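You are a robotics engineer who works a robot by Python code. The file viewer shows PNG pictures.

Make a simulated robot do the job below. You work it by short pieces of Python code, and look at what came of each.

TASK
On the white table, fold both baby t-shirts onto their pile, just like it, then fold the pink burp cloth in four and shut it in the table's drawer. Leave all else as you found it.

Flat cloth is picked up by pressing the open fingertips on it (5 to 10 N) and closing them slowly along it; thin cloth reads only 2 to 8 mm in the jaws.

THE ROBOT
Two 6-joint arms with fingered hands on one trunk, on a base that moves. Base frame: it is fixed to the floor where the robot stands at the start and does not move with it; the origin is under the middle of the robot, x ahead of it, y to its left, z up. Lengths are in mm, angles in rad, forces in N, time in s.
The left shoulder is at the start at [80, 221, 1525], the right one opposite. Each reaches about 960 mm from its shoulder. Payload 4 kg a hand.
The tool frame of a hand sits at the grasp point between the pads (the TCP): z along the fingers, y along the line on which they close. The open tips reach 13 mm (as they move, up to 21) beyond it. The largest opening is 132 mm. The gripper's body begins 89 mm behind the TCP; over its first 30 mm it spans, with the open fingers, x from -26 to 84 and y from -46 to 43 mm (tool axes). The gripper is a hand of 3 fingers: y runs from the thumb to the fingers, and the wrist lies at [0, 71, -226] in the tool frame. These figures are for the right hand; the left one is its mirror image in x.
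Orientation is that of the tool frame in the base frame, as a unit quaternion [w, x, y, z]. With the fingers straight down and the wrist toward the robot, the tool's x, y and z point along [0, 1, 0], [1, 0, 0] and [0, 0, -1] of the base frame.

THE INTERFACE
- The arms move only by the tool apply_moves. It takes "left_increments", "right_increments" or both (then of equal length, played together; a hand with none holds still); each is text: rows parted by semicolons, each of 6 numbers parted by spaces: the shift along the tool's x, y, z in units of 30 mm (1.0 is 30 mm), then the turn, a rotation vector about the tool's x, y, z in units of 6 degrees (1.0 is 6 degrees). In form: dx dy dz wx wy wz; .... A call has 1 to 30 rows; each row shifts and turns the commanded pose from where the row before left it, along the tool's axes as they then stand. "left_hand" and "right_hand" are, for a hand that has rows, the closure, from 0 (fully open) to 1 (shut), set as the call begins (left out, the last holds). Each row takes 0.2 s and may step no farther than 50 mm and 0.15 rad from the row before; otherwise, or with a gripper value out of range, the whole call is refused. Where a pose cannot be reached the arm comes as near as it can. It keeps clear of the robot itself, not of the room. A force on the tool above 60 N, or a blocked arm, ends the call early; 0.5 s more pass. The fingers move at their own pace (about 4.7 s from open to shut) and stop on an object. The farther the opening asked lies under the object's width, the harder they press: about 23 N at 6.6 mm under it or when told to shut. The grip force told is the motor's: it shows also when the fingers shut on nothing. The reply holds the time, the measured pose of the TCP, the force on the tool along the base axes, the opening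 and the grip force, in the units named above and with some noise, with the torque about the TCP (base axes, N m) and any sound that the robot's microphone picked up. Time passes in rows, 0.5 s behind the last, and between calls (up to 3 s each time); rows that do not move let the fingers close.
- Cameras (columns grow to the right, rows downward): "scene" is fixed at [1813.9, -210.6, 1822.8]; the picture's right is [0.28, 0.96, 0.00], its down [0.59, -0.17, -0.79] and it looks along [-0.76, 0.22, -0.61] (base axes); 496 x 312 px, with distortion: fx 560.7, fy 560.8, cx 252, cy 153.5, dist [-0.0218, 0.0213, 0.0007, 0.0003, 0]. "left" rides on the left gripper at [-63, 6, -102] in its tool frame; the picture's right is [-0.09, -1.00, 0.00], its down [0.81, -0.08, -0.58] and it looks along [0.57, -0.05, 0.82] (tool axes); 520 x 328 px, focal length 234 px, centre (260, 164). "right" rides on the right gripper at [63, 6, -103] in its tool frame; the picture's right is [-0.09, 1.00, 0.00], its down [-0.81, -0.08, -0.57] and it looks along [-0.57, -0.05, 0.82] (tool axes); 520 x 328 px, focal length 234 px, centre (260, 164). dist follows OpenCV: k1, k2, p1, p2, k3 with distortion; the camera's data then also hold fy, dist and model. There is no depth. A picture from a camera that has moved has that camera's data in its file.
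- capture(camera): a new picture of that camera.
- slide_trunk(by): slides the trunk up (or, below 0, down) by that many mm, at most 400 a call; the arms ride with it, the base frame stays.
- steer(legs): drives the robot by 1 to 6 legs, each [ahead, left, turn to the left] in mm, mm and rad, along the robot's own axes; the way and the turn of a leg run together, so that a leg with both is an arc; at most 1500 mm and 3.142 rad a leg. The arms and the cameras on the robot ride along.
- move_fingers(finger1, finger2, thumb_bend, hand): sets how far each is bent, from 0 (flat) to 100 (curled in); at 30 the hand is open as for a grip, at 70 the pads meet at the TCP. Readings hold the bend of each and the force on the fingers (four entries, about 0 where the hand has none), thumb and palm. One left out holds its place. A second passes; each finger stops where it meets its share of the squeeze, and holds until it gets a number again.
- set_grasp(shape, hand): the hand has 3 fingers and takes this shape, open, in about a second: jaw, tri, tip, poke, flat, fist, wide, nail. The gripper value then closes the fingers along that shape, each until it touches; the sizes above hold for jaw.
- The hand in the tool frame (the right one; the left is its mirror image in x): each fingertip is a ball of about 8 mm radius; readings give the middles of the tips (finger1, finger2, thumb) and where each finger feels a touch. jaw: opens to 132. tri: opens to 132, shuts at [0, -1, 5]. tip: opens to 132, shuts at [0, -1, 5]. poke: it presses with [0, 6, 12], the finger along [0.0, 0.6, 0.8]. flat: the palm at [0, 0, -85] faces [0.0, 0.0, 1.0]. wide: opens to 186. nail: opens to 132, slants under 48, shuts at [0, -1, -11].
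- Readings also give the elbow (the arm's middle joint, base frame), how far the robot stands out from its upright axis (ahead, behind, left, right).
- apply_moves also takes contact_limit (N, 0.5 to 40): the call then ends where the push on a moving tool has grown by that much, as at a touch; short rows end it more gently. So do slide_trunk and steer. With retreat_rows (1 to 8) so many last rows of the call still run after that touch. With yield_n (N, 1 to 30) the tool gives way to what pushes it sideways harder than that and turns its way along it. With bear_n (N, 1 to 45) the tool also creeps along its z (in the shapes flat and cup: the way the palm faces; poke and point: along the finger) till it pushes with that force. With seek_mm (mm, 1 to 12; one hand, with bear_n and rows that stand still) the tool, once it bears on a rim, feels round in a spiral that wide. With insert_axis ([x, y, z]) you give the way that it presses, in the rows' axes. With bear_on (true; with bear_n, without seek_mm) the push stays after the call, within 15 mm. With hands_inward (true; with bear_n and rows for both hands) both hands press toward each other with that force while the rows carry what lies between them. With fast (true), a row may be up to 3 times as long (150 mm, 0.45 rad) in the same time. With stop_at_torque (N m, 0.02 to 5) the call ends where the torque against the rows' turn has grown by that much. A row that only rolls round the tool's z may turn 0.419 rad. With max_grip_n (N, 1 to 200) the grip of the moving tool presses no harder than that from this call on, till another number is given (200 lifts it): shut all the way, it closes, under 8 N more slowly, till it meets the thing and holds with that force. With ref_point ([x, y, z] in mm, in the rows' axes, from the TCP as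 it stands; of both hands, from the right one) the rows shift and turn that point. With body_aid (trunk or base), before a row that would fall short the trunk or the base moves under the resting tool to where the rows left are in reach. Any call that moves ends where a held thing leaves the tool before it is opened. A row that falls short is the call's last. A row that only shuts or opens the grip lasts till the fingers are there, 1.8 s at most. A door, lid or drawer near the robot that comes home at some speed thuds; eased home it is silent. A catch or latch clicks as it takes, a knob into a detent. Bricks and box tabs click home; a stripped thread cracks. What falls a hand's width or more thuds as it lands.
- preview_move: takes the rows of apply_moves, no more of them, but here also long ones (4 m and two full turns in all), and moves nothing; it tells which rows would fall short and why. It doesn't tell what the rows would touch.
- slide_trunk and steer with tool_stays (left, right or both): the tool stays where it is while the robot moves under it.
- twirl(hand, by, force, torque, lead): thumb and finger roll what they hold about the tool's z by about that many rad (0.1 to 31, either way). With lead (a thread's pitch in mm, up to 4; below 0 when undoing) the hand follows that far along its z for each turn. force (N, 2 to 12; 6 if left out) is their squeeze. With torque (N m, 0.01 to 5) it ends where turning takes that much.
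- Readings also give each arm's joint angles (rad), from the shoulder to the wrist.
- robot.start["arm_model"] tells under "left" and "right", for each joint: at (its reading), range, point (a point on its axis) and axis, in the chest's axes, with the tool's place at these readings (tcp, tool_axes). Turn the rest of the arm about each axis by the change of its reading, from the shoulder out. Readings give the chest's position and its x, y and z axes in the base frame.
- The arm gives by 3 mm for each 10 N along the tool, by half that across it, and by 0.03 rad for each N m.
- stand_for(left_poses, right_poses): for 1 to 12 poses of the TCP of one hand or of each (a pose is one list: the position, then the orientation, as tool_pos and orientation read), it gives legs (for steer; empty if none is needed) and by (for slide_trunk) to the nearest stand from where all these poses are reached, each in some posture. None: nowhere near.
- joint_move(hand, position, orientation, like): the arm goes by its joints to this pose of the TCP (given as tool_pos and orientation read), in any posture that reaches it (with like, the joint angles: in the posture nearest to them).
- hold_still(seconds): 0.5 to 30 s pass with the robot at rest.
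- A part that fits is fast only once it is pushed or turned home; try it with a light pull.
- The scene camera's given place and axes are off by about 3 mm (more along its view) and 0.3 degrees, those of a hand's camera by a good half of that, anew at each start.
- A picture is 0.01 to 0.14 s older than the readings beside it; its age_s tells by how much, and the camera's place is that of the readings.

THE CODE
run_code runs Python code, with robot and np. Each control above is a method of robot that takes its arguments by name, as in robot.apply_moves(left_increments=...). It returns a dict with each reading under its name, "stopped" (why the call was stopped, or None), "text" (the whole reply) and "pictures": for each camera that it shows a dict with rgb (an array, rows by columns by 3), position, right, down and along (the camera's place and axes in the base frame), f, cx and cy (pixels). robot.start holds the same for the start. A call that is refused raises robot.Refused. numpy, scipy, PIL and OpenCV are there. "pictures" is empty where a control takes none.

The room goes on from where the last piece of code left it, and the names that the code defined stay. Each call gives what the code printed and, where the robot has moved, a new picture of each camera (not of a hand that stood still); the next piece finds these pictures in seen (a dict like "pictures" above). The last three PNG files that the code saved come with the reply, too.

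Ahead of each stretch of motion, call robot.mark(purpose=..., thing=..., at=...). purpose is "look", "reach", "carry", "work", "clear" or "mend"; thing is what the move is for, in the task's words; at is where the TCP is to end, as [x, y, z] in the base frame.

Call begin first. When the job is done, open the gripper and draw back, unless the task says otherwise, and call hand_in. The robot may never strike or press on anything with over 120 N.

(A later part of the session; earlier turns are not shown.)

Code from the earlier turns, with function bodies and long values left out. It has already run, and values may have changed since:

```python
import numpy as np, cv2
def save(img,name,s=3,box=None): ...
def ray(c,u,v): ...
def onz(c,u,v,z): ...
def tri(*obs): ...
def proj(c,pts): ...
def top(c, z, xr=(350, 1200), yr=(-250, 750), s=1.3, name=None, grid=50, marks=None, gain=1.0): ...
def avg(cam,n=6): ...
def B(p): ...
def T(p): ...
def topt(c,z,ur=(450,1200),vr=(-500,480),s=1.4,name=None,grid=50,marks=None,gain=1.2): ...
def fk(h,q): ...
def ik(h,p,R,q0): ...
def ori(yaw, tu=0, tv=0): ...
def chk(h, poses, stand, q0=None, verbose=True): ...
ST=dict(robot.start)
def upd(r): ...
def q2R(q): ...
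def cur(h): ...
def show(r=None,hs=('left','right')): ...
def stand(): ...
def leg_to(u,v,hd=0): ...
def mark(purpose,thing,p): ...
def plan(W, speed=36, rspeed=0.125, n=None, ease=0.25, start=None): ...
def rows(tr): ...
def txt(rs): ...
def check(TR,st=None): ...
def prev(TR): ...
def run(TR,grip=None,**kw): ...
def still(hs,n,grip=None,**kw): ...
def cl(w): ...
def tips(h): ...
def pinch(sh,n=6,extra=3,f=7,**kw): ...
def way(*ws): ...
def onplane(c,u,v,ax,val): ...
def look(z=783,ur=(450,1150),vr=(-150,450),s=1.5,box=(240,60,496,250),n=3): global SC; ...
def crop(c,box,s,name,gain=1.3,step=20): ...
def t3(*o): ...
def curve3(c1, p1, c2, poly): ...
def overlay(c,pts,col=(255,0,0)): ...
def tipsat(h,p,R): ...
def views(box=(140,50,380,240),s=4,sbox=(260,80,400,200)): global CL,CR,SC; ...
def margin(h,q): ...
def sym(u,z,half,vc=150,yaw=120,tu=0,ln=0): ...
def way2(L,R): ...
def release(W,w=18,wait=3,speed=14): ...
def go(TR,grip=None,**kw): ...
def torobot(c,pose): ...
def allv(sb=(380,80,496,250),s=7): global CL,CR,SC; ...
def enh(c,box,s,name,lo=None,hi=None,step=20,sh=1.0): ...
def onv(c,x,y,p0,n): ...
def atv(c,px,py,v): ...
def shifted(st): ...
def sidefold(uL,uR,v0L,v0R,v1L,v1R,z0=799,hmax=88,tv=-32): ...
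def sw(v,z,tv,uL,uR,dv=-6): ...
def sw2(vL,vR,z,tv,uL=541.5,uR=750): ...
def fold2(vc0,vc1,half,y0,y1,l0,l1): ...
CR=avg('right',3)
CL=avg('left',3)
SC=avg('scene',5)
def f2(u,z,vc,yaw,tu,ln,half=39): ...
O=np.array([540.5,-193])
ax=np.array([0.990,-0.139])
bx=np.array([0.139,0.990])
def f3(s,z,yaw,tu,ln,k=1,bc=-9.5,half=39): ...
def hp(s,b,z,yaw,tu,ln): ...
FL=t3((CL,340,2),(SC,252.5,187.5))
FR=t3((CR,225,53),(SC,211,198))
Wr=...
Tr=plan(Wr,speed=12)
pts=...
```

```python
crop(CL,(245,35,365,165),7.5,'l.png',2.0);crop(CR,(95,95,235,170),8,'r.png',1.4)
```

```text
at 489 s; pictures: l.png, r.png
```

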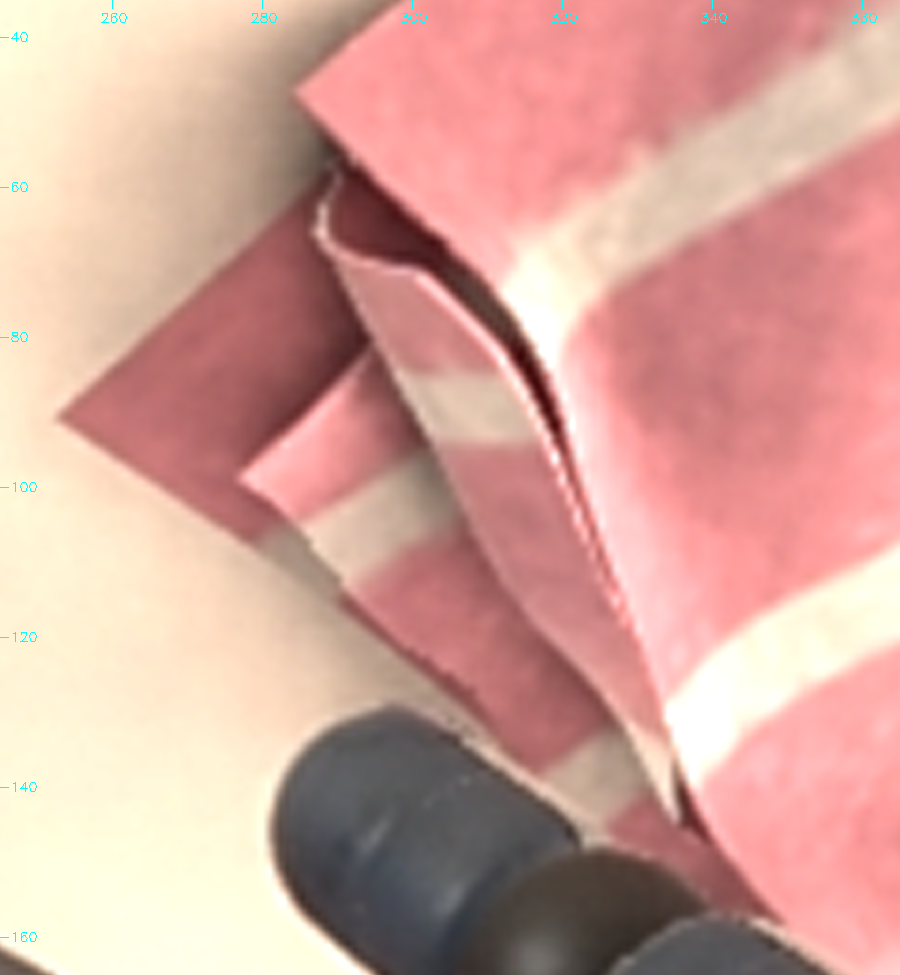

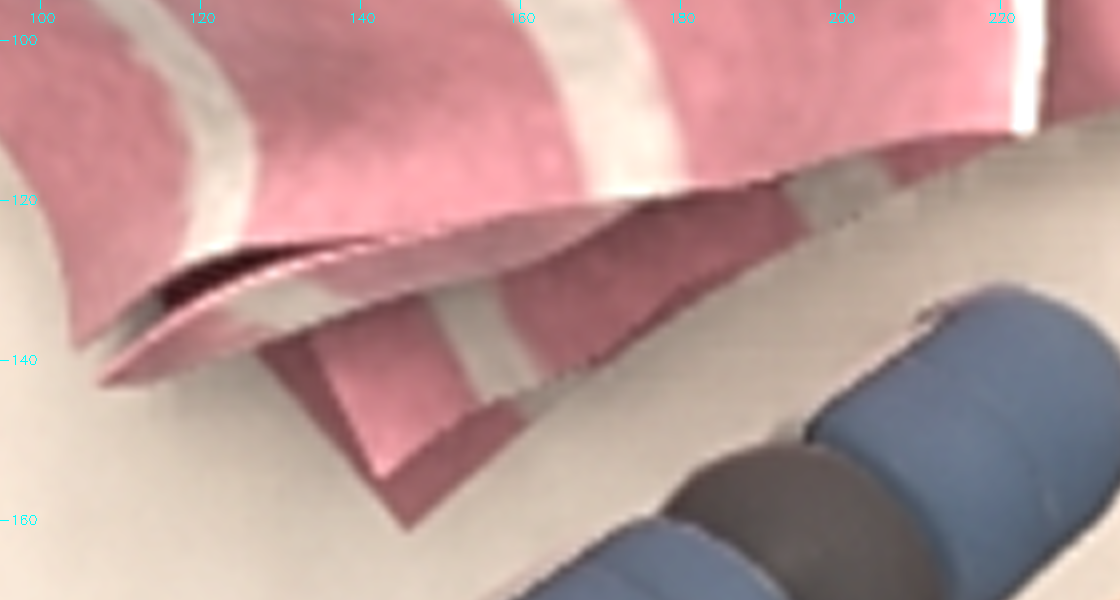

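```python
for n,o in {'top s5 left':((CL,312,73),(CR,118,128)),'top s5 right':((CL,319,86),(CR,125,126)),'3rd edge s1 left':((CL,312,85),(CR,123,132)),'3rd edge s1 right':((CL,317,94),(CR,131,128.5)),
 '3rd base s1 left':((CL,298,84),(CR,130,137)),'3rd base s1 r':((CL,303,94),(CR,139,134)),'top s4 left':((CL,334,131),(CR,169,120)),'top s4 r':((CL,337,141),(CR,181,118.5)),'2nd s1 l':((CL,285,105),(CR,155,145.5)),'2nd s1 r':((CL,291,114),(CR,162.5,142.5))}.items():
    print(n,t3(*o))
```

```text
top s5 left (array([ 577., -153.,  794.]), [0.6, 0.6])
top s5 right (array([ 575., -162.,  797.]), [0.2, 0.2])
3rd edge s1 left (array([ 572., -157.,  798.]), [0.2, 0.2])
3rd edge s1 right (array([ 570., -165.,  797.]), [0.1, 0.1])
3rd base s1 left (array([ 567., -151.,  791.]), [0.3, 0.3])
3rd base s1 r (array([ 564., -159.,  790.]), [0.1, 0.1])
top s4 left (array([ 557., -196.,  797.]), [0.1, 0.1])
top s4 r (array([ 553., -204.,  798.]), [0.0, 0.0])
2nd s1 l (array([ 549., -157.,  784.]), [0.4, 0.4])
2nd s1 r (array([ 546., -165.,  784.]), [0.0, 0.0])
at 489 s; pictures: none, as the robot has not moved
```

```python
def curve(pts,n=200):
    pts=np.array(pts,float); t=np.r_[0,np.cumsum(np.linalg.norm(np.diff(pts,axis=0),axis=1))]; s=np.linspace(0,t[-1],n)
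    return np.c_[np.interp(s,t,pts[:,0]),np.interp(s,t,pts[:,1])]
cR=curve([(107,143.5),(118,141),(130,137),(139,134),(150,131),(158,129),(168,124),(175,120)])
for pl in [(287,66),(292,74),(298,84),(303,94),(308,106),(313,115),(319,122),(326,131),(331,138),(335,144)]:
    best=min(((t3((CL,*pl),(CR,*q))) for q in cR[::2]),key=lambda r:sum(r[1]))
    print(pl,best)
for y,tu,ln in [(150,20,12),(145,20,10),(155,25,15),(150,10,12)]:
    Wt=way2([([545,-165,825],ori((122+y)/2,tu/2,-ln/2)),([555,-185,803],ori(y,tu,-ln)),([575,-190,803],ori(y,tu,-ln)),([540,-185,808],ori(y,tu,-ln))],[([520,-300,870],ori(-110,4,4))]*4)
    print(y,tu,ln); check({'left':plan({'left':Wt['left']})['left']})
```

```text
(287, 66) (array([ 571., -137.,  792.]), [0.0, 0.0])
(292, 74) (array([ 570., -143.,  793.]), [0.0, 0.0])
(298, 84) (array([ 567., -151.,  793.]), [0.0, 0.0])
(303, 94) (array([ 564., -159.,  791.]), [0.0, 0.0])
(308, 106) (array([ 559., -170.,  788.]), [0.0, 0.0])
(313, 115) (array([ 556., -179.,  786.]), [0.0, 0.0])
(319, 122) (array([ 555., -187.,  786.]), [0.0, 0.0])
(326, 131) (array([ 554., -194.,  792.]), [0.7, 0.7])
(331, 138) (array([ 554., -198.,  798.]), [1.4, 1.4])
(335, 144) (array([ 553., -201.,  804.]), [2.1, 2.1])
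150 20 12
left n 8 maxerr 12.2 at 8 qmin [-0.53 -0.63  2.07  0.12 -1.22  2.3 ] qmax [-0.22 -0.49  2.29  0.55 -0.39  3.  ] dq 0.19 step 25 0.12
145 20 10
left n 7 maxerr 7.4 at 7 qmin [-0.57 -0.62  2.09  0.08 -1.22  2.3 ] qmax [-0.22 -0.49  2.29  0.55 -0.43  3.  ] dq 0.20 step 26 0.12
155 25 15
left n 9 maxerr 17.7 at 9 qmin [-0.52 -0.67  2.04  0.14 -1.22  2.3 ] qmax [-0.22 -0.49  2.29  0.55 -0.21  3.  ] dq 0.21 step 25 0.12
150 10 12
left n 8 maxerr 5.8 at 8 qmin [-0.48 -0.56  2.08  0.21 -1.22  2.3 ] qmax [-0.22 -0.47  2.29  0.55 -0.65  3.  ] dq 0.17 step 24 0.11
at 489 s; pictures: none, as the robot has not moved
```

```python
mark('mend','pink burp cloth',(548,-228,806))
Wt=way2([([545,-122,852],ori(122,5,-4)),([552,-112,852],ori(122,6,-4))],[([537,-241,828],ori(-126,8,7)),([546,-231,806.5],ori(-127,8,9))])
Tt=plan(Wt,speed=13); prev(Tt)
go(Tt,grip=cl(28))
print(np.round(tips('right'),1).tolist())
allv((170,130,280,220),10)
```

```text
every row is in reach
left fingertips at the last pose, as now bent (base frame): [[545.0, 129.0, 845.0], [532.0, 109.0, 844.0], [570.0, 96.0, 850.0]]
right fingertips at the last pose, as now bent (base frame): [[600.0, -25.0, 797.0], [577.0, -19.0, 797.0], [598.0, 15.0, 806.0]]
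left n 6 maxerr 0.0 at 1 qmin [-0.22 -0.49  2.28  0.55 -1.27  2.18] qmax [-0.1  -0.47  2.29  0.62 -1.22  2.3 ] dq 0.03 step 6 0.01
right n 6 maxerr 0.0 at 3 qmin [-0.64 -0.43  2.08  0.26 -1.09  2.69] qmax [-0.6  -0.41  2.25  0.31 -0.8   2.76] dq 0.07 step 12 0.04
t 491.0 stopped: None []
left [ 552.7 -112.1  851.7] yaw 122 z [ 0.09 -0.07 -0.99] F [ 0.2 -0.3  0.3] w 29.4 g 0.1 ff [0.0, 0.0, 0.0, 0.0, 0.0, 0.0] q [-0.1  -0.44  2.26  0.62 -1.29  2.19]
right [ 545.8 -231.2  806.1] yaw -127 z [ 0.14  0.15 -0.98] F [ 0.2 -0.5  1.2] w 26.9 g 0.1 ff [0.0, 0.1, 0.1, 0.0, 0.0, 0.1] q [-0.62 -0.4   2.07  0.3  -0.81  2.73]
[[543.5, -254.6, 795.2], [523.5, -239.9, 797.1], [559.1, -212.7, 806.4]]
at 491 s; pictures: scene, right, left, l.png, r.png, s.png
```

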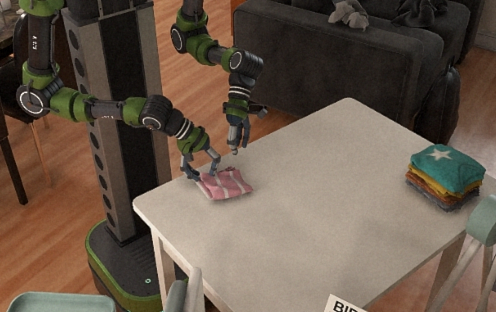

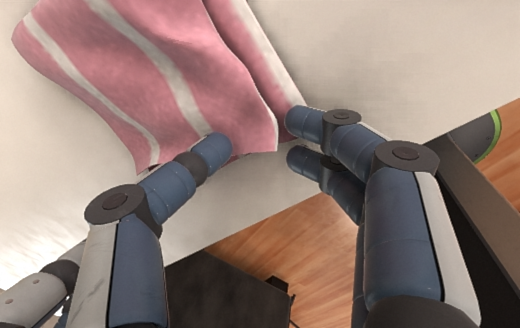

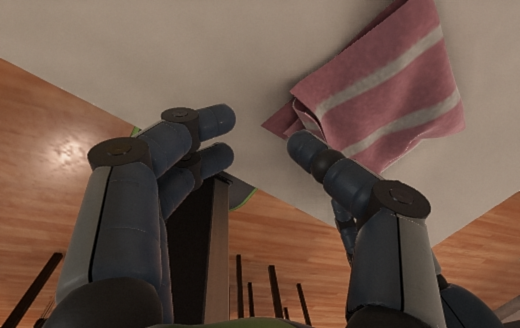

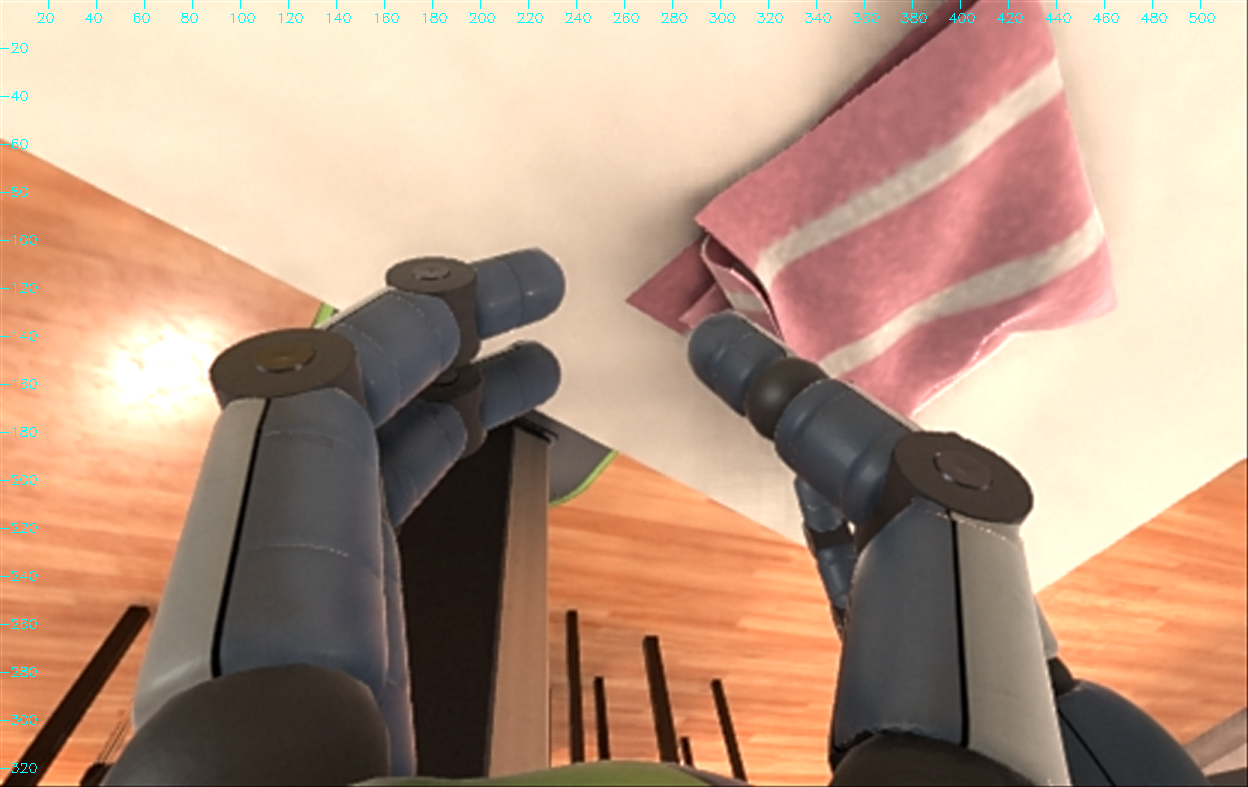

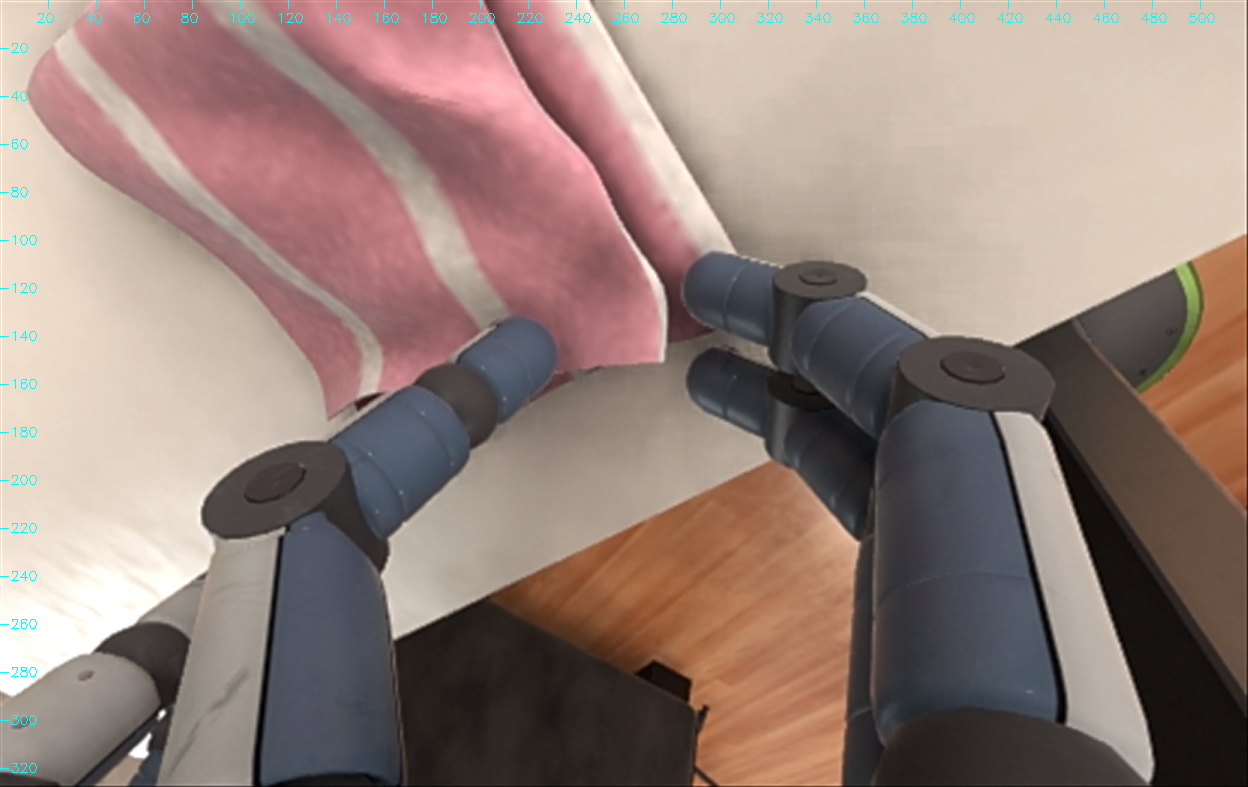

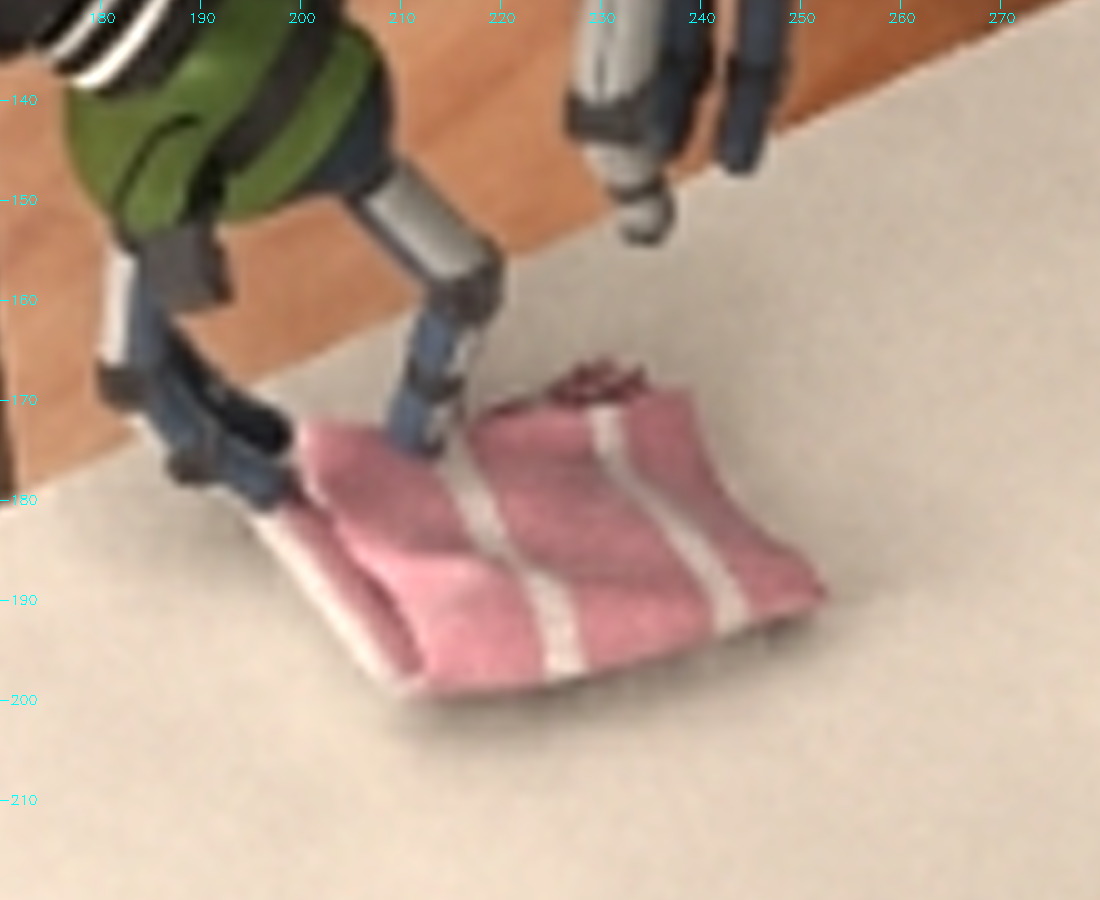

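```python
p,R=cur('right')
tr=[(p+np.array([10*min(1,i/4),3*min(1,i/4),-3*min(1,i/5)]),R) for i in range(9)]
run({'right':tr},1.0)
CR=avg('right',3); crop(CR,(150,60,360,220),5,'r0.png',1.4)
print(np.round(tips('right'),1).tolist())
```

```text
t 492.9 stopped: None []
right [ 556.  -228.   803.1] yaw -127 z [ 0.14  0.15 -0.98] F [-0.2 -0.4  0.7] w 0.0 g 23.0 ff [0.0, 0.0, 0.0, 0.0, 0.0, 0.0] q [-0.61 -0.37  2.05  0.31 -0.82  2.71]
[[564.1, -238.6, 797.0], [545.1, -224.3, 796.4], [559.0, -223.5, 799.0]]
at 493 s; pictures: scene, right, r0.png
```

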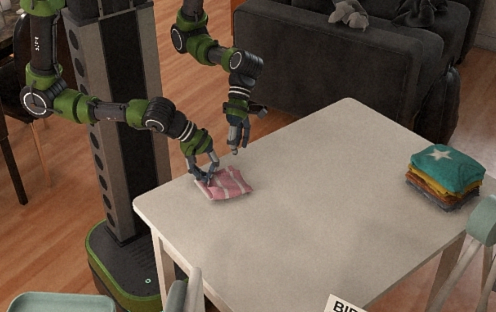

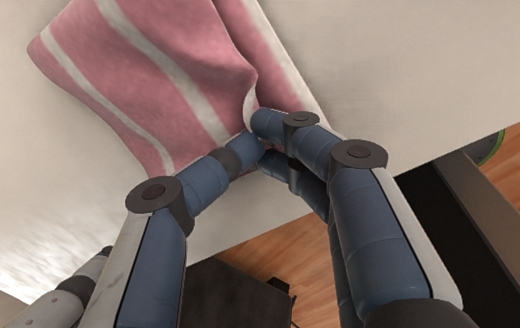

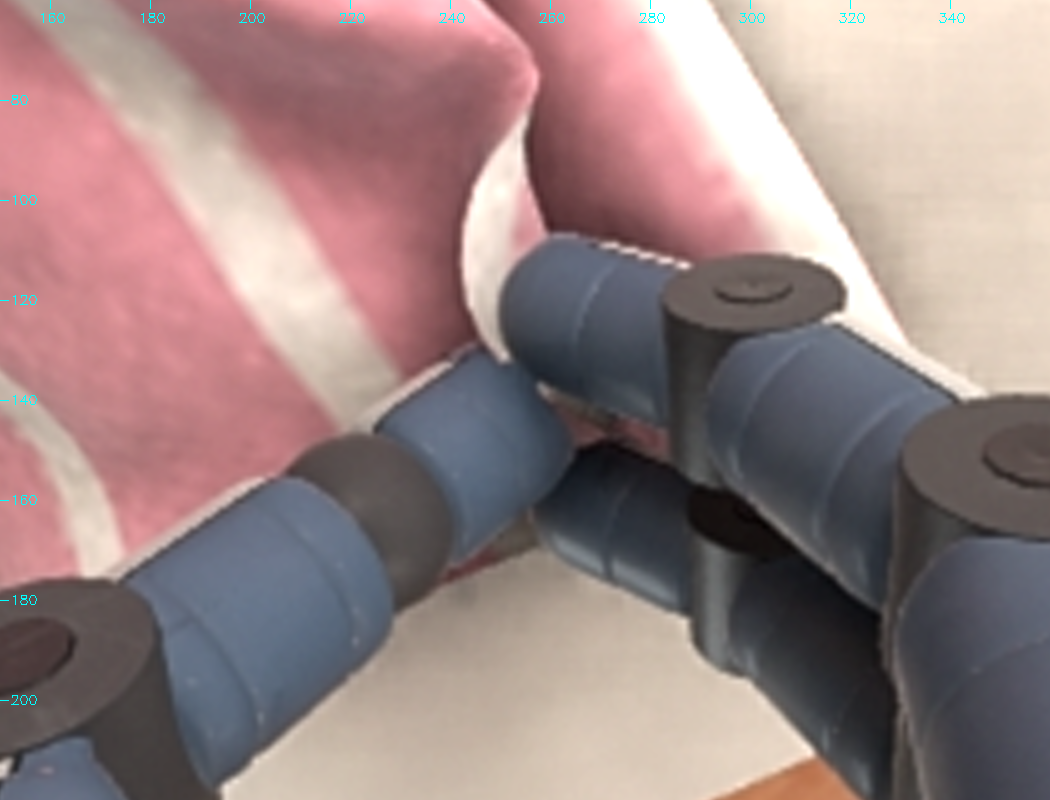

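```python
go(plan({'right':[([548,-236,811],ori(-127,9,9)),([532,-254,813],ori(-127,10,10))]},speed=8))
allv((170,130,280,220),10)
```

```text
right n 6 maxerr 0.0 at 1 qmin [-0.63 -0.5   2.05  0.29 -0.81  2.66] qmax [-0.59 -0.38  2.14  0.35 -0.75  2.74] dq 0.03 step 8 0.01
t 495.1 stopped: None []
right [ 531.9 -253.7  812.3] yaw -127 z [ 0.17  0.18 -0.97] F [ 0.7 -0.2  0.8] w 0.0 g 22.9 ff [0.1, 0.0, 0.1, 0.0, 0.0, 0.0] q [-0.57 -0.48  2.13  0.38 -0.77  2.63]
at 495 s; pictures: scene, right, l.png, r.png, s.png
```

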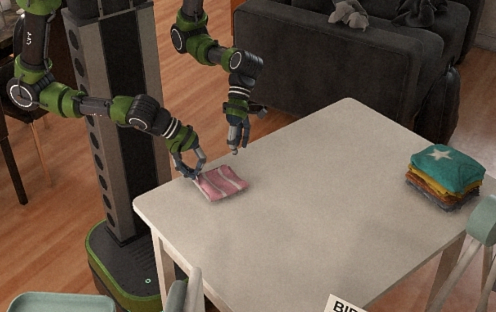

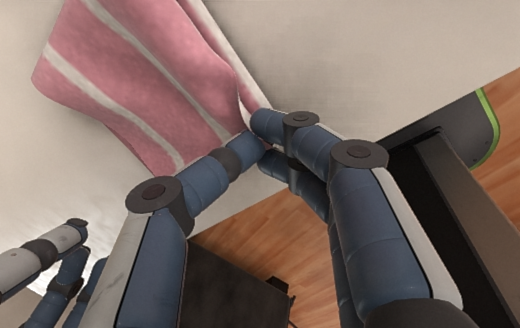

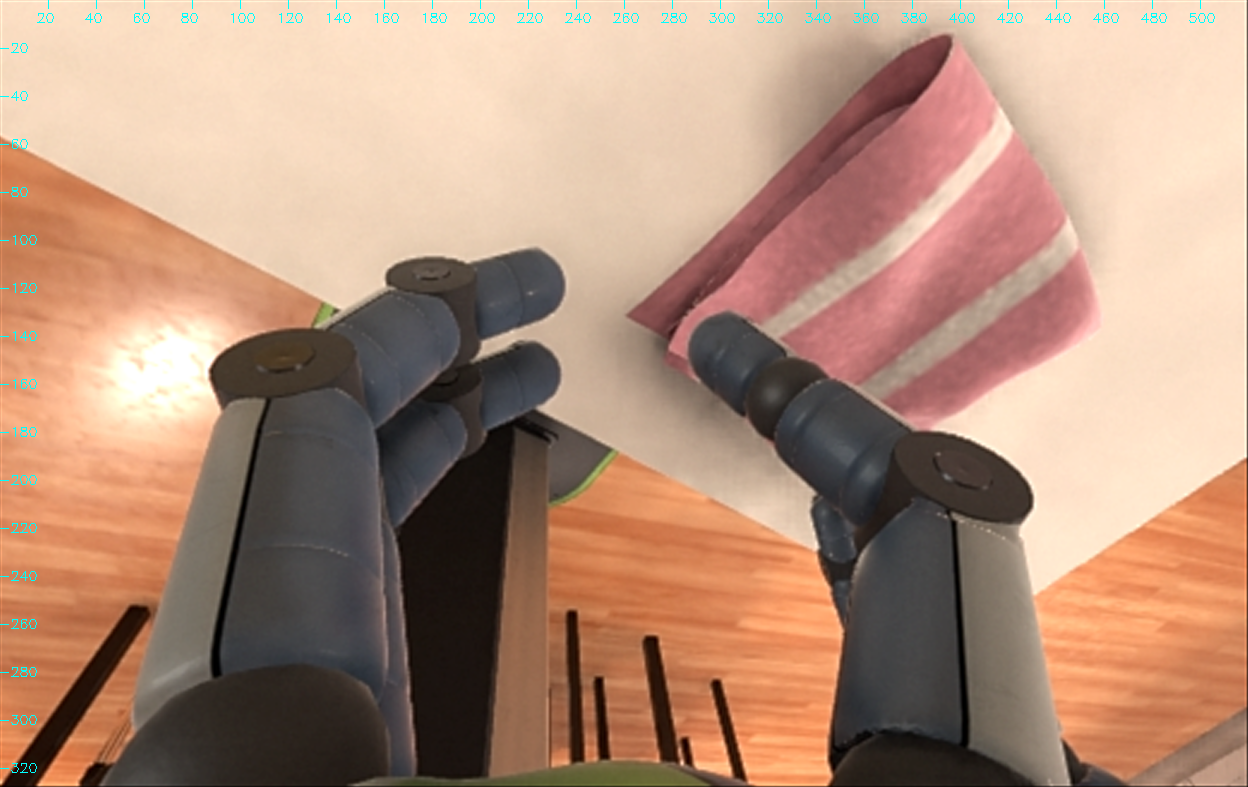

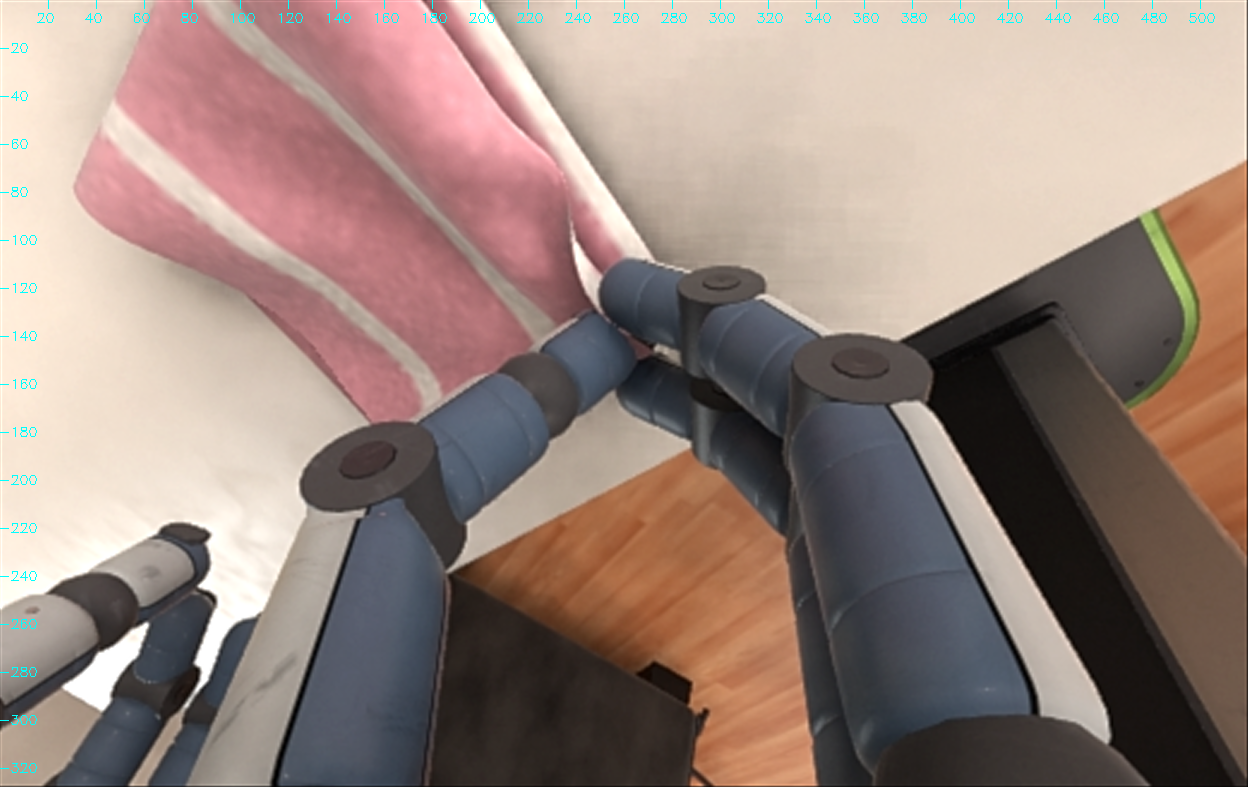

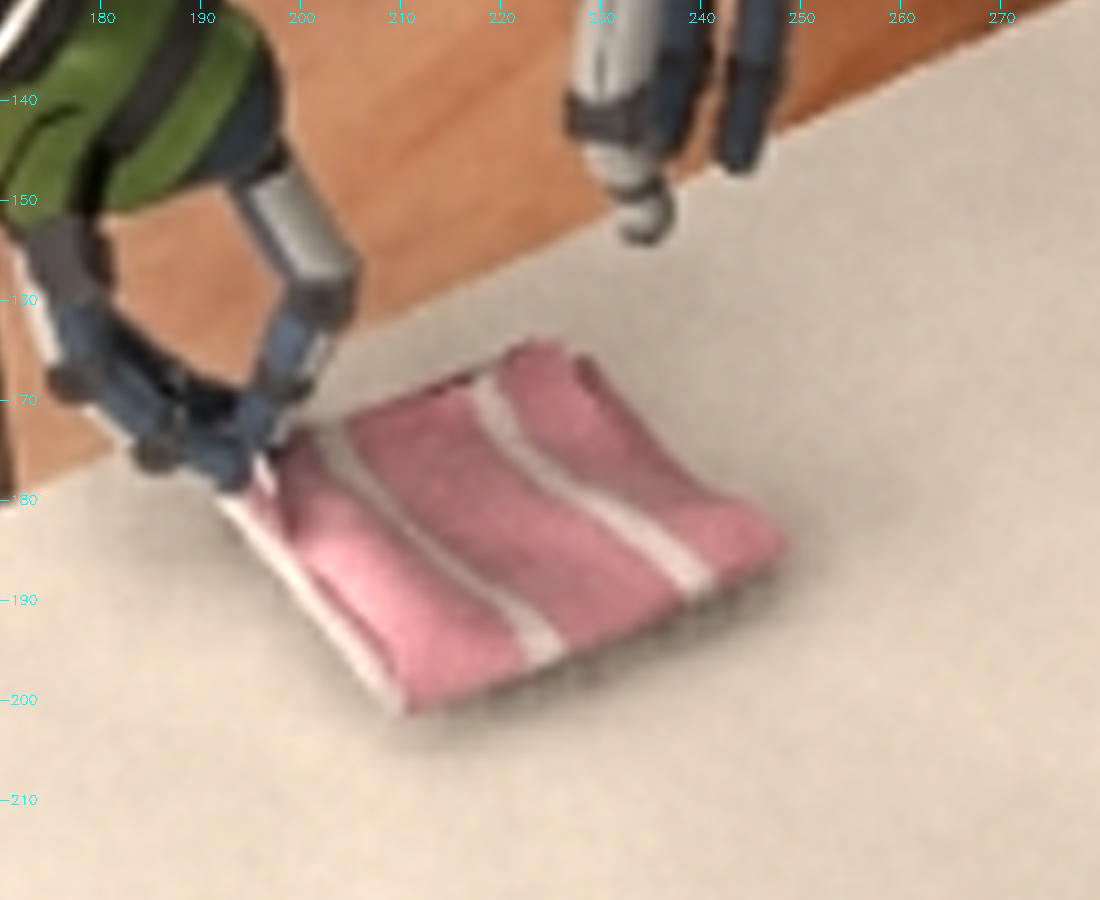

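```python
print(t3((CL,277,148),(SC,223.5,163.5)),np.round(T(onz(CL,261,131,781.5))),t3((CL,396,15),(SC,248.5,185)))
go(plan({'right':[([531,-254,806],ori(-127,10,10))]},speed=5))
mark('clear','pink burp cloth',(505,-290,865))
release({'right':[([523,-263,808],ori(-126,10,10)),([512,-277,826],ori(-124,8,8)),([505,-290,865],ori(-120,5,5))]},w=22,speed=14)
allv((170,130,280,220),10)
```

```text
(array([ 536., -151.,  792.]), [2.0, 2.0]) [ 539. -133.  782.] (array([ 655., -153.,  791.]), [0.0, 0.0])
right n 2 maxerr 0.0 at 2 qmin [-0.6  -0.5   2.12  0.36 -0.76  2.65] qmax [-0.59 -0.5   2.14  0.36 -0.73  2.65] dq 0.01 step 3 0.00
t 495.8 stopped: None []
right [ 530.9 -254.5  807.1] yaw -127 z [ 0.18  0.17 -0.97] F [ 0.1 -0.5  1.6] w 0.0 g 23.4 ff [0.0, 0.0, 0.1, 0.0, 0.0, 0.1] q [-0.58 -0.49  2.12  0.38 -0.75  2.62]
right n 10 maxerr 0.0 at 9 qmin [-0.6  -0.55  2.13  0.35 -1.11  2.54] qmax [-0.5  -0.5   2.35  0.41 -0.73  2.65] dq 0.08 step 15 0.03
t 499.0 stopped: None []
right [ 505.4 -290.1  864.3] yaw -120 z [ 0.08  0.09 -0.99] F [-0.1  0.   0.2] w 22.8 g 0.1 ff [0.0, 0.0, 0.0, 0.1, 0.0, 0.0] q [-0.48 -0.51  2.34  0.43 -1.13  2.52]
at 499 s; pictures: scene, right, l.png, r.png, s.png
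```

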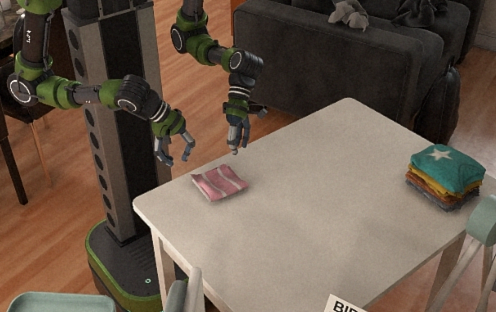

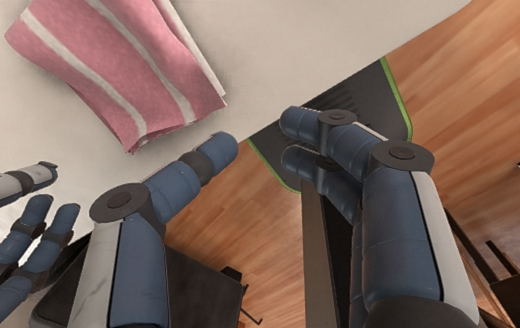

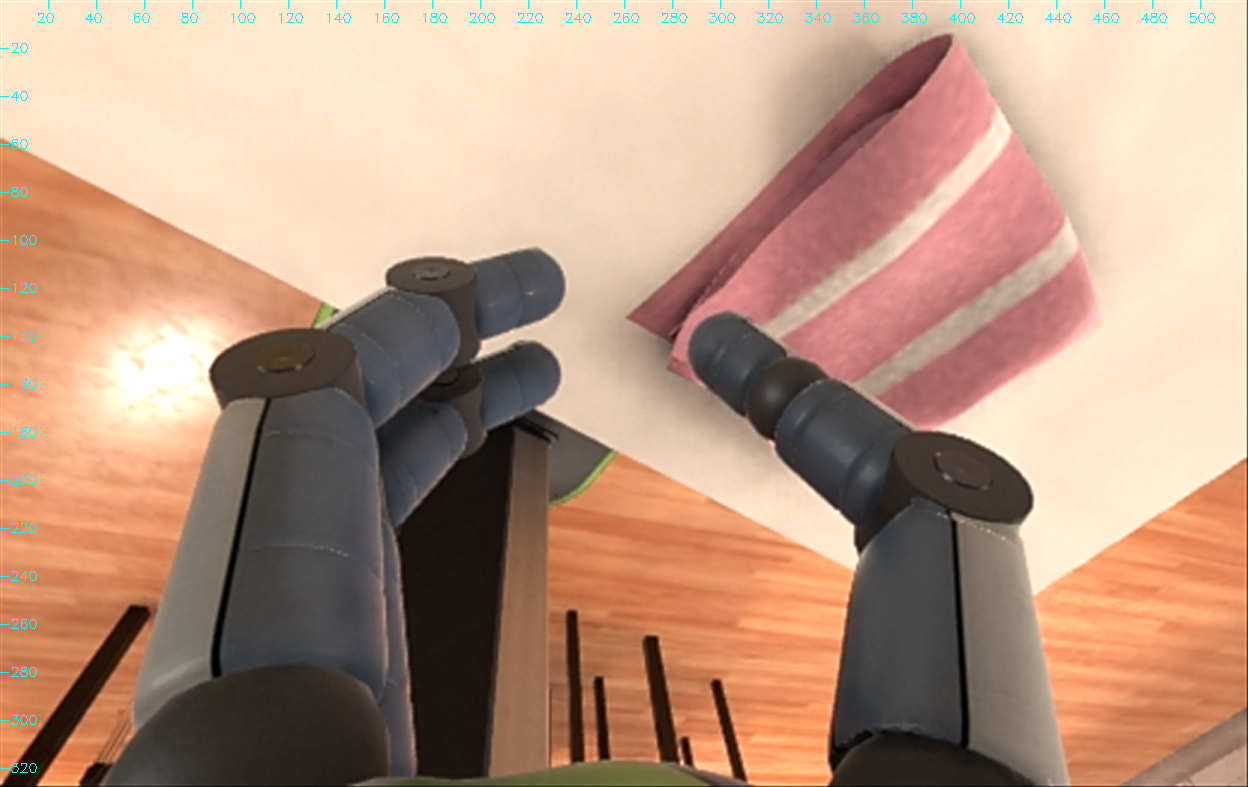

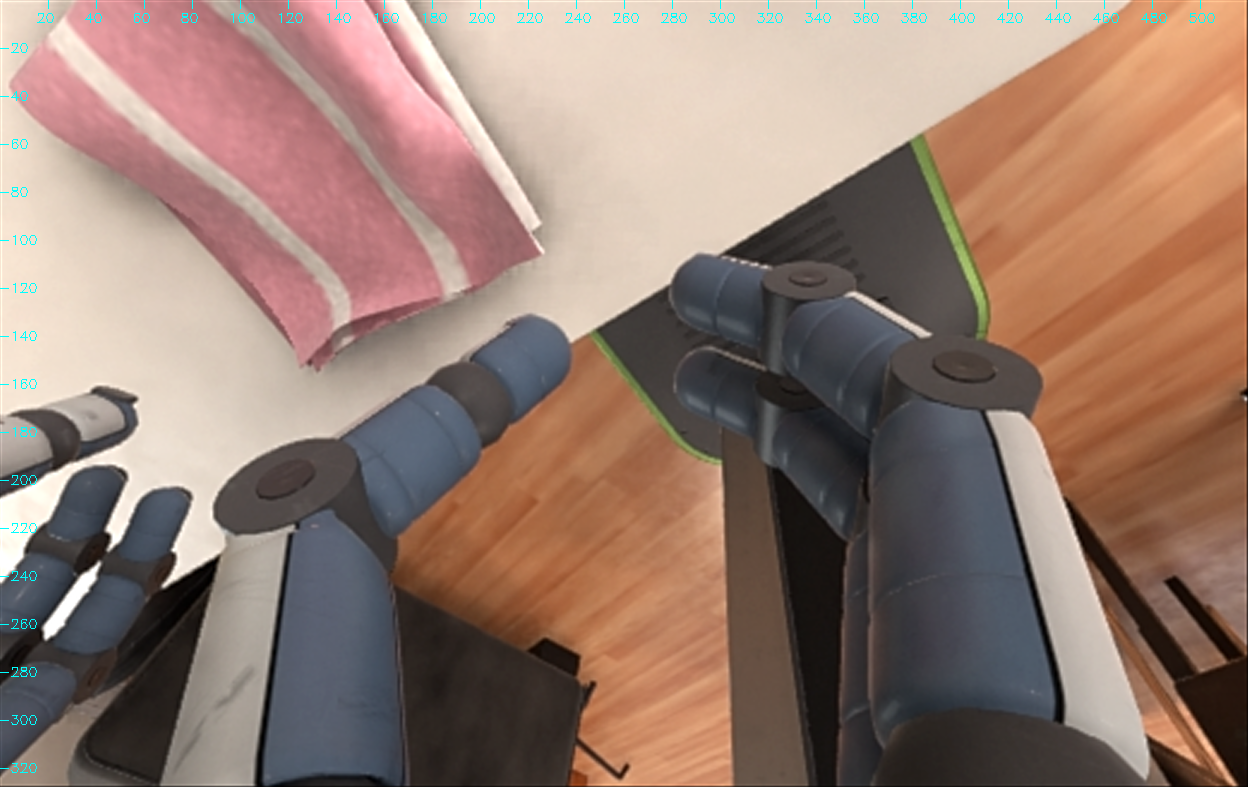

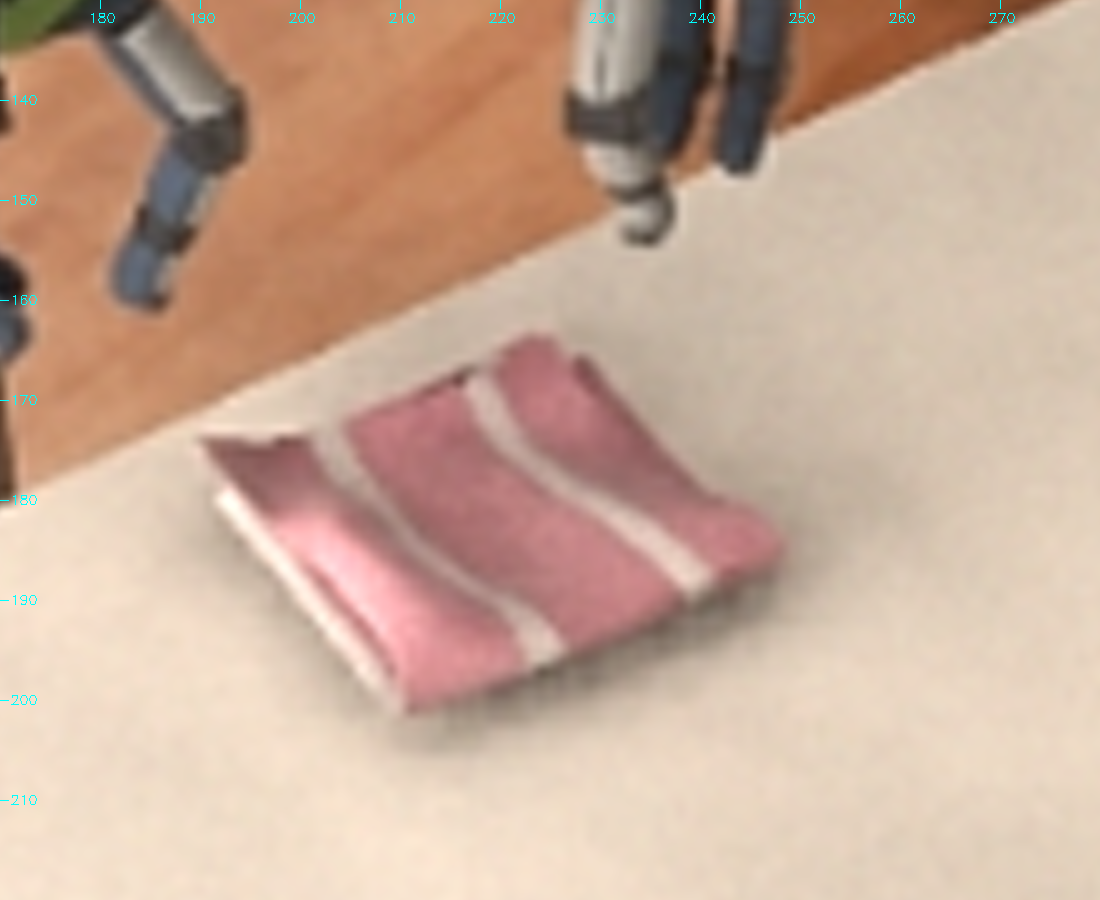

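```python
print({k:v for k,v in ST.items() if any(w in k for w in ('stand','extent','out','chest','base'))})
print([np.round(T(onz(CR,*p,0))).tolist() for p in [(232,268),(445,207),(468,252),(488,240),(260,322)]])
print([np.round(T(onz(CL,*p,0))).tolist() for p in [(238,255),(268,273),(298,282),(60,252),(88,325)]])
print([np.round(T(onz(SC,*p,0))).tolist() for p in [(100,129),(27,203),(105,128),(240,106),(262,112),(50,190)]])
```

```text
{'stands out': [420.0, 290.0, 300.0, 360.0], 'chest position': [277.6, -142.3, 1374.9], 'chest axes': [[0.9221, 0.387, -0.0005], [-0.387, 0.9221, 0.0], [0.0005, 0.0002, 1.0]], "left joints allow a turn about the tool's z of": [1.047, -0.524], "right joints allow a turn about the tool's z of": [0.175, -1.222], 'left hand out of reach, approached as far as the arm can': "row 16 (row 16: the arm would meet the robot's body; short by 15.0 mm and 0.035 rad)", 'right hand out of reach, approached as far as the arm can': 'row 5 (row 5: the arm would meet the other arm; short by 6.0 mm and 0.0 rad)'}
[[-571.0, 841.0, 0.0], [-621.0, -530.0, 0.0], [-1036.0, -554.0, 0.0], [-971.0, -659.0, 0.0], [-1357.0, 1140.0, 0.0]]
[[-484.0, -836.0, 0.0], [-552.0, -1138.0, 0.0], [-539.0, -1419.0, 0.0], [-938.0, 66.0, 0.0], [-1719.0, -308.0, 0.0]]
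[[-971.0, 54.0, 0.0], [-625.0, -501.0, 0.0], [-962.0, 81.0, 0.0], [-666.0, 819.0, 0.0], [-534.0, 881.0, 0.0], [-646.0, -377.0, 0.0]]
at 499 s; pictures: none, as the robot has not moved
```

```python
s0=stand()
for st in [(-20,-130,1375,0),(-70,-130,1375,0),(-70,-130,1250,0)]:
  for tu in (65,80):
    sh=shifted(st)
    Wd=way2([([st[0]+365,-5,830+st[2]-1375],ori(108,tu*0.45)),([360,-15,765],ori(90,tu))],[([st[0]+340,-250,890],ori(-115,8)),([st[0]+400,-320,920],ori(-110,10))])
    Td=plan(Wd,start=sh); 
    # continue to a grip and a pull
    Te=plan({'left':[([470,-10,715],ori(90,tu)),([370,-10,715],ori(90,tu)),([250,-10,715],ori(90,tu))]},start={'left':Td['left'][-1]})
    print(st,tu); check({'left':Td['left']+Te['left'][1:]},st)
```

```text
(-20, -130, 1375, 0) 65
left n 24 maxerr 18.0 at 23 qmin [-0.7  -0.8   1.39  0.62 -1.43 -1.04] qmax [ 0.97 -0.32  2.28  2.86 -0.36  2.19] dq 1.67 step 46 0.12
(-20, -130, 1375, 0) 80
left n 27 maxerr 17.4 at 25 qmin [-0.58 -0.71  1.12  0.62 -1.46 -1.27] qmax [ 0.87 -0.25  2.28  2.86 -0.3   2.19] dq 1.45 step 46 0.12
(-70, -130, 1375, 0) 65
left n 24 maxerr 3.4 at 24 qmin [-0.66 -0.66  1.3   0.62 -1.29 -1.04] qmax [-0.09 -0.2   2.28  2.86 -0.36  2.19] dq 0.43 step 46 0.12
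(-70, -130, 1375, 0) 80
left n 27 maxerr 12.2 at 27 qmin [-0.57 -0.7   1.02  0.62 -1.29 -1.26] qmax [-0.09 -0.13  2.28  2.86 -0.36  2.19] dq 0.46 step 46 0.12
(-70, -130, 1250, 0) 65
left n 25 maxerr 1.1 at 25 qmin [-0.73 -0.86  1.8   0.62 -1.29 -1.  ] qmax [-0.09 -0.33  2.27  2.86 -0.06  2.19] dq 1.03 step 46 0.12
(-70, -130, 1250, 0) 80
left n 27 maxerr 10.9 at 27 qmin [-0.63 -0.82  1.63  0.62 -1.29 -1.21] qmax [-0.09 -0.34  2.27  2.86 -0.36  2.19] dq 0.47 step 46 0.12
at 499 s; pictures: none, as the robot has not moved
```

```python
def vis(p,R,hand='left'):
    cp=np.array([-63,6,-102.]);rt=np.array([-0.09,-1,0]);dn=np.array([0.81,-0.08,-0.58]);al=np.array([0.57,-0.05,0.82])
    C=np.array(p)+R@cp; out=[]
    for v in range(-400,401,25):
        d=R.T@(np.array([505,v,710])-C); z=d@al
        if z>0 and abs(234*(d@rt)/z)<255 and abs(234*(d@dn)/z)<160: out.append(v)
    return (out[0],out[-1]) if out else None
for st in [(-70,-130,1375,0),(-70,-130,1250,0),(-70,-130,1150,0)]:
  for yw,tu in ((0,55),(0,70),(40,60),(90,50)):
    sh=shifted(st)
    Wd={'left':[([330,-15,(852+st[2]-1375+770)/2],ori(max(80,(122+yw)/2),tu*0.45)),([360,-40,770],ori(max(yw,35),tu))]}
    Td=plan(Wd,start=sh); 
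    Te=plan({'left':[([420,-20,740],ori(yw,tu)),([475,-10,715],ori(yw,tu))]},start={'left':Td['left'][-1]})
    Tf_=plan({'left':[([250,-10,715],ori(yw,tu))]},start={'left':Te['left'][-1]})
    print(st,yw,tu,vis(*Td['left'][-1]),end=' '); check({'left':Td['left']+Te['left'][1:]+Tf_['left'][1:]},st)
```

```text
(-70, -130, 1375, 0) 0 55 (-75, 400) left n 35 maxerr 0.0 at 29 qmin [-0.84 -0.59  1.49 -0.21 -1.35  0.33] qmax [-0.09 -0.1   2.27  0.66 -1.01  2.19] dq 0.13 step 35 0.12
(-70, -130, 1375, 0) 0 70 (-100, 400) left n 36 maxerr 0.0 at 31 qmin [-1.14 -0.6   1.42 -0.58 -1.29  0.49] qmax [-0.09 -0.16  2.27  0.66 -0.6   2.19] dq 0.20 step 35 0.12
(-70, -130, 1375, 0) 40 60 (-100, 400) left n 31 maxerr 0.0 at 20 qmin [-0.69 -0.67  1.47  0.12 -1.29  0.42] qmax [-0.09 -0.16  2.27  0.66 -0.49  2.19] dq 0.19 step 35 0.12
(-70, -130, 1375, 0) 90 50 (-275, 75) left n 23 maxerr 0.0 at 14 qmin [-0.45 -0.69  1.43  0.62 -1.29  0.4 ] qmax [-0.09 -0.17  2.27  1.48 -0.34  2.19] dq 0.17 step 35 0.12
(-70, -130, 1250, 0) 0 55 (-75, 400) left n 35 maxerr 0.0 at 35 qmin [-0.83 -0.68  1.89 -0.19 -1.58  0.3 ] qmax [-0.09 -0.13  2.28  0.64 -1.29  2.19] dq 0.12 step 35 0.12
(-70, -130, 1250, 0) 0 70 (-100, 400) left n 36 maxerr 0.0 at 30 qmin [-1.13 -0.73  1.87 -0.5  -1.35  0.39] qmax [-0.09 -0.24  2.29  0.63 -0.94  2.19] dq 0.19 step 35 0.12
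(-70, -130, 1250, 0) 40 60 (-100, 400) left n 31 maxerr 0.0 at 30 qmin [-0.69 -0.81  1.9   0.08 -1.44  0.59] qmax [-0.09 -0.23  2.28  0.64 -0.79  2.19] dq 0.15 step 35 0.12
(-70, -130, 1250, 0) 90 50 (-275, 75) left n 23 maxerr 0.0 at 8 qmin [-0.44 -0.85  1.87  0.59 -1.29  1.  ] qmax [-0.09 -0.25  2.28  0.88 -0.46  2.19] dq 0.11 step 35 0.12
(-70, -130, 1150, 0) 0 55 (-75, 400) left n 35 maxerr 0.0 at 12 qmin [-0.83 -0.66  2.13 -0.19 -1.9   0.28] qmax [-0.09 -0.07  2.55  0.64 -1.29  2.19] dq 0.12 step 35 0.12
(-70, -130, 1150, 0) 0 70 (-100, 400) left n 36 maxerr 0.0 at 10 qmin [-1.13 -0.77  2.14 -0.47 -1.5   0.33] qmax [-0.09 -0.22  2.48  0.62 -1.25  2.19] dq 0.18 step 35 0.12
(-70, -130, 1150, 0) 40 60 (-100, 400) left n 31 maxerr 0.0 at 11 qmin [-0.68 -0.85  2.16  0.07 -1.58  0.7 ] qmax [-0.09 -0.19  2.53  0.63 -1.06  2.19] dq 0.13 step 35 0.12
(-70, -130, 1150, 0) 90 50 (-275, 75) left n 23 maxerr 0.0 at 2 qmin [-0.44 -0.91  2.14  0.5  -1.33  1.27] qmax [-0.09 -0.22  2.5   0.7  -0.65  2.19] dq 0.11 step 35 0.12
at 499 s; pictures: none, as the robot has not moved
```

```python
print(vis([345,-30,780],ori(68,58)))
mark('reach',"table's drawer",(470,-10,715))
r=upd(robot.steer(legs=[leg_to(-60,-130)])); print(r['stopped'],stand(),np.round(cur('left')[0]),np.round(cur('right')[0]))
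Wd=way2([([320,-10,825],ori(98,28)),([345,-30,780],ori(68,58))],[([300,-255,885],ori(-120,6,3)),([370,-330,915],ori(-120,8,2))])
Td=plan(Wd); prev(Td); go(Td)
CL=avg('left',4); crop(CL,(0,0,520,328),2.4,'l.png',1.8)
```

```text
(-150, 300)
None (np.float64(-62.16344740347768), np.float64(-131.52264370409785), 1374.9, np.float64(0.017241348641353897)) [288.  -5. 852.] [ 241. -182.  865.]
every row is in reach
left fingertips at the last pose, as now bent (base frame): [[338.0, 125.0, 794.0], [324.0, 129.0, 775.0], [338.0, 84.0, 771.0]]
right fingertips at the last pose, as now bent (base frame): [[479.0, -183.0, 909.0], [455.0, -180.0, 906.0], [472.0, -143.0, 913.0]]
left n 13 maxerr 0.0 at 10 qmin [-0.35 -0.57  1.9   0.63 -1.29  0.75] qmax [-0.08 -0.46  2.27  0.72 -0.61  2.18] dq 0.15 step 10 0.12
right n 13 maxerr 0.0 at 4 qmin [-0.5  -0.52  2.26  0.41 -1.62  2.1 ] qmax [ 0.16 -0.19  2.35  0.7  -1.12  2.55] dq 0.08 step 21 0.01
t 504.6 stopped: None []
left [345.8 -30.1 779.4] yaw 78 z [ 0.85  0.   -0.53] F [4.6 3.7 1. ] w 29.4 g 0.0 ff [0.0, 0.0, 0.0, 0.1, 0.0, 0.0] q [-0.36 -0.55  1.9   0.7  -0.61  0.77]
right [ 371.  -329.9  914.6] yaw -120 z [ 0.14  0.04 -0.99] F [-0.1  0.3  0.1] w 22.8 g 0.1 ff [0.1, 0.0, 0.1, 0.1, 0.0, 0.0] q [ 0.17 -0.17  2.25  0.7  -1.63  2.1 ]
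at 505 s; pictures: scene, right, left, l.png
```

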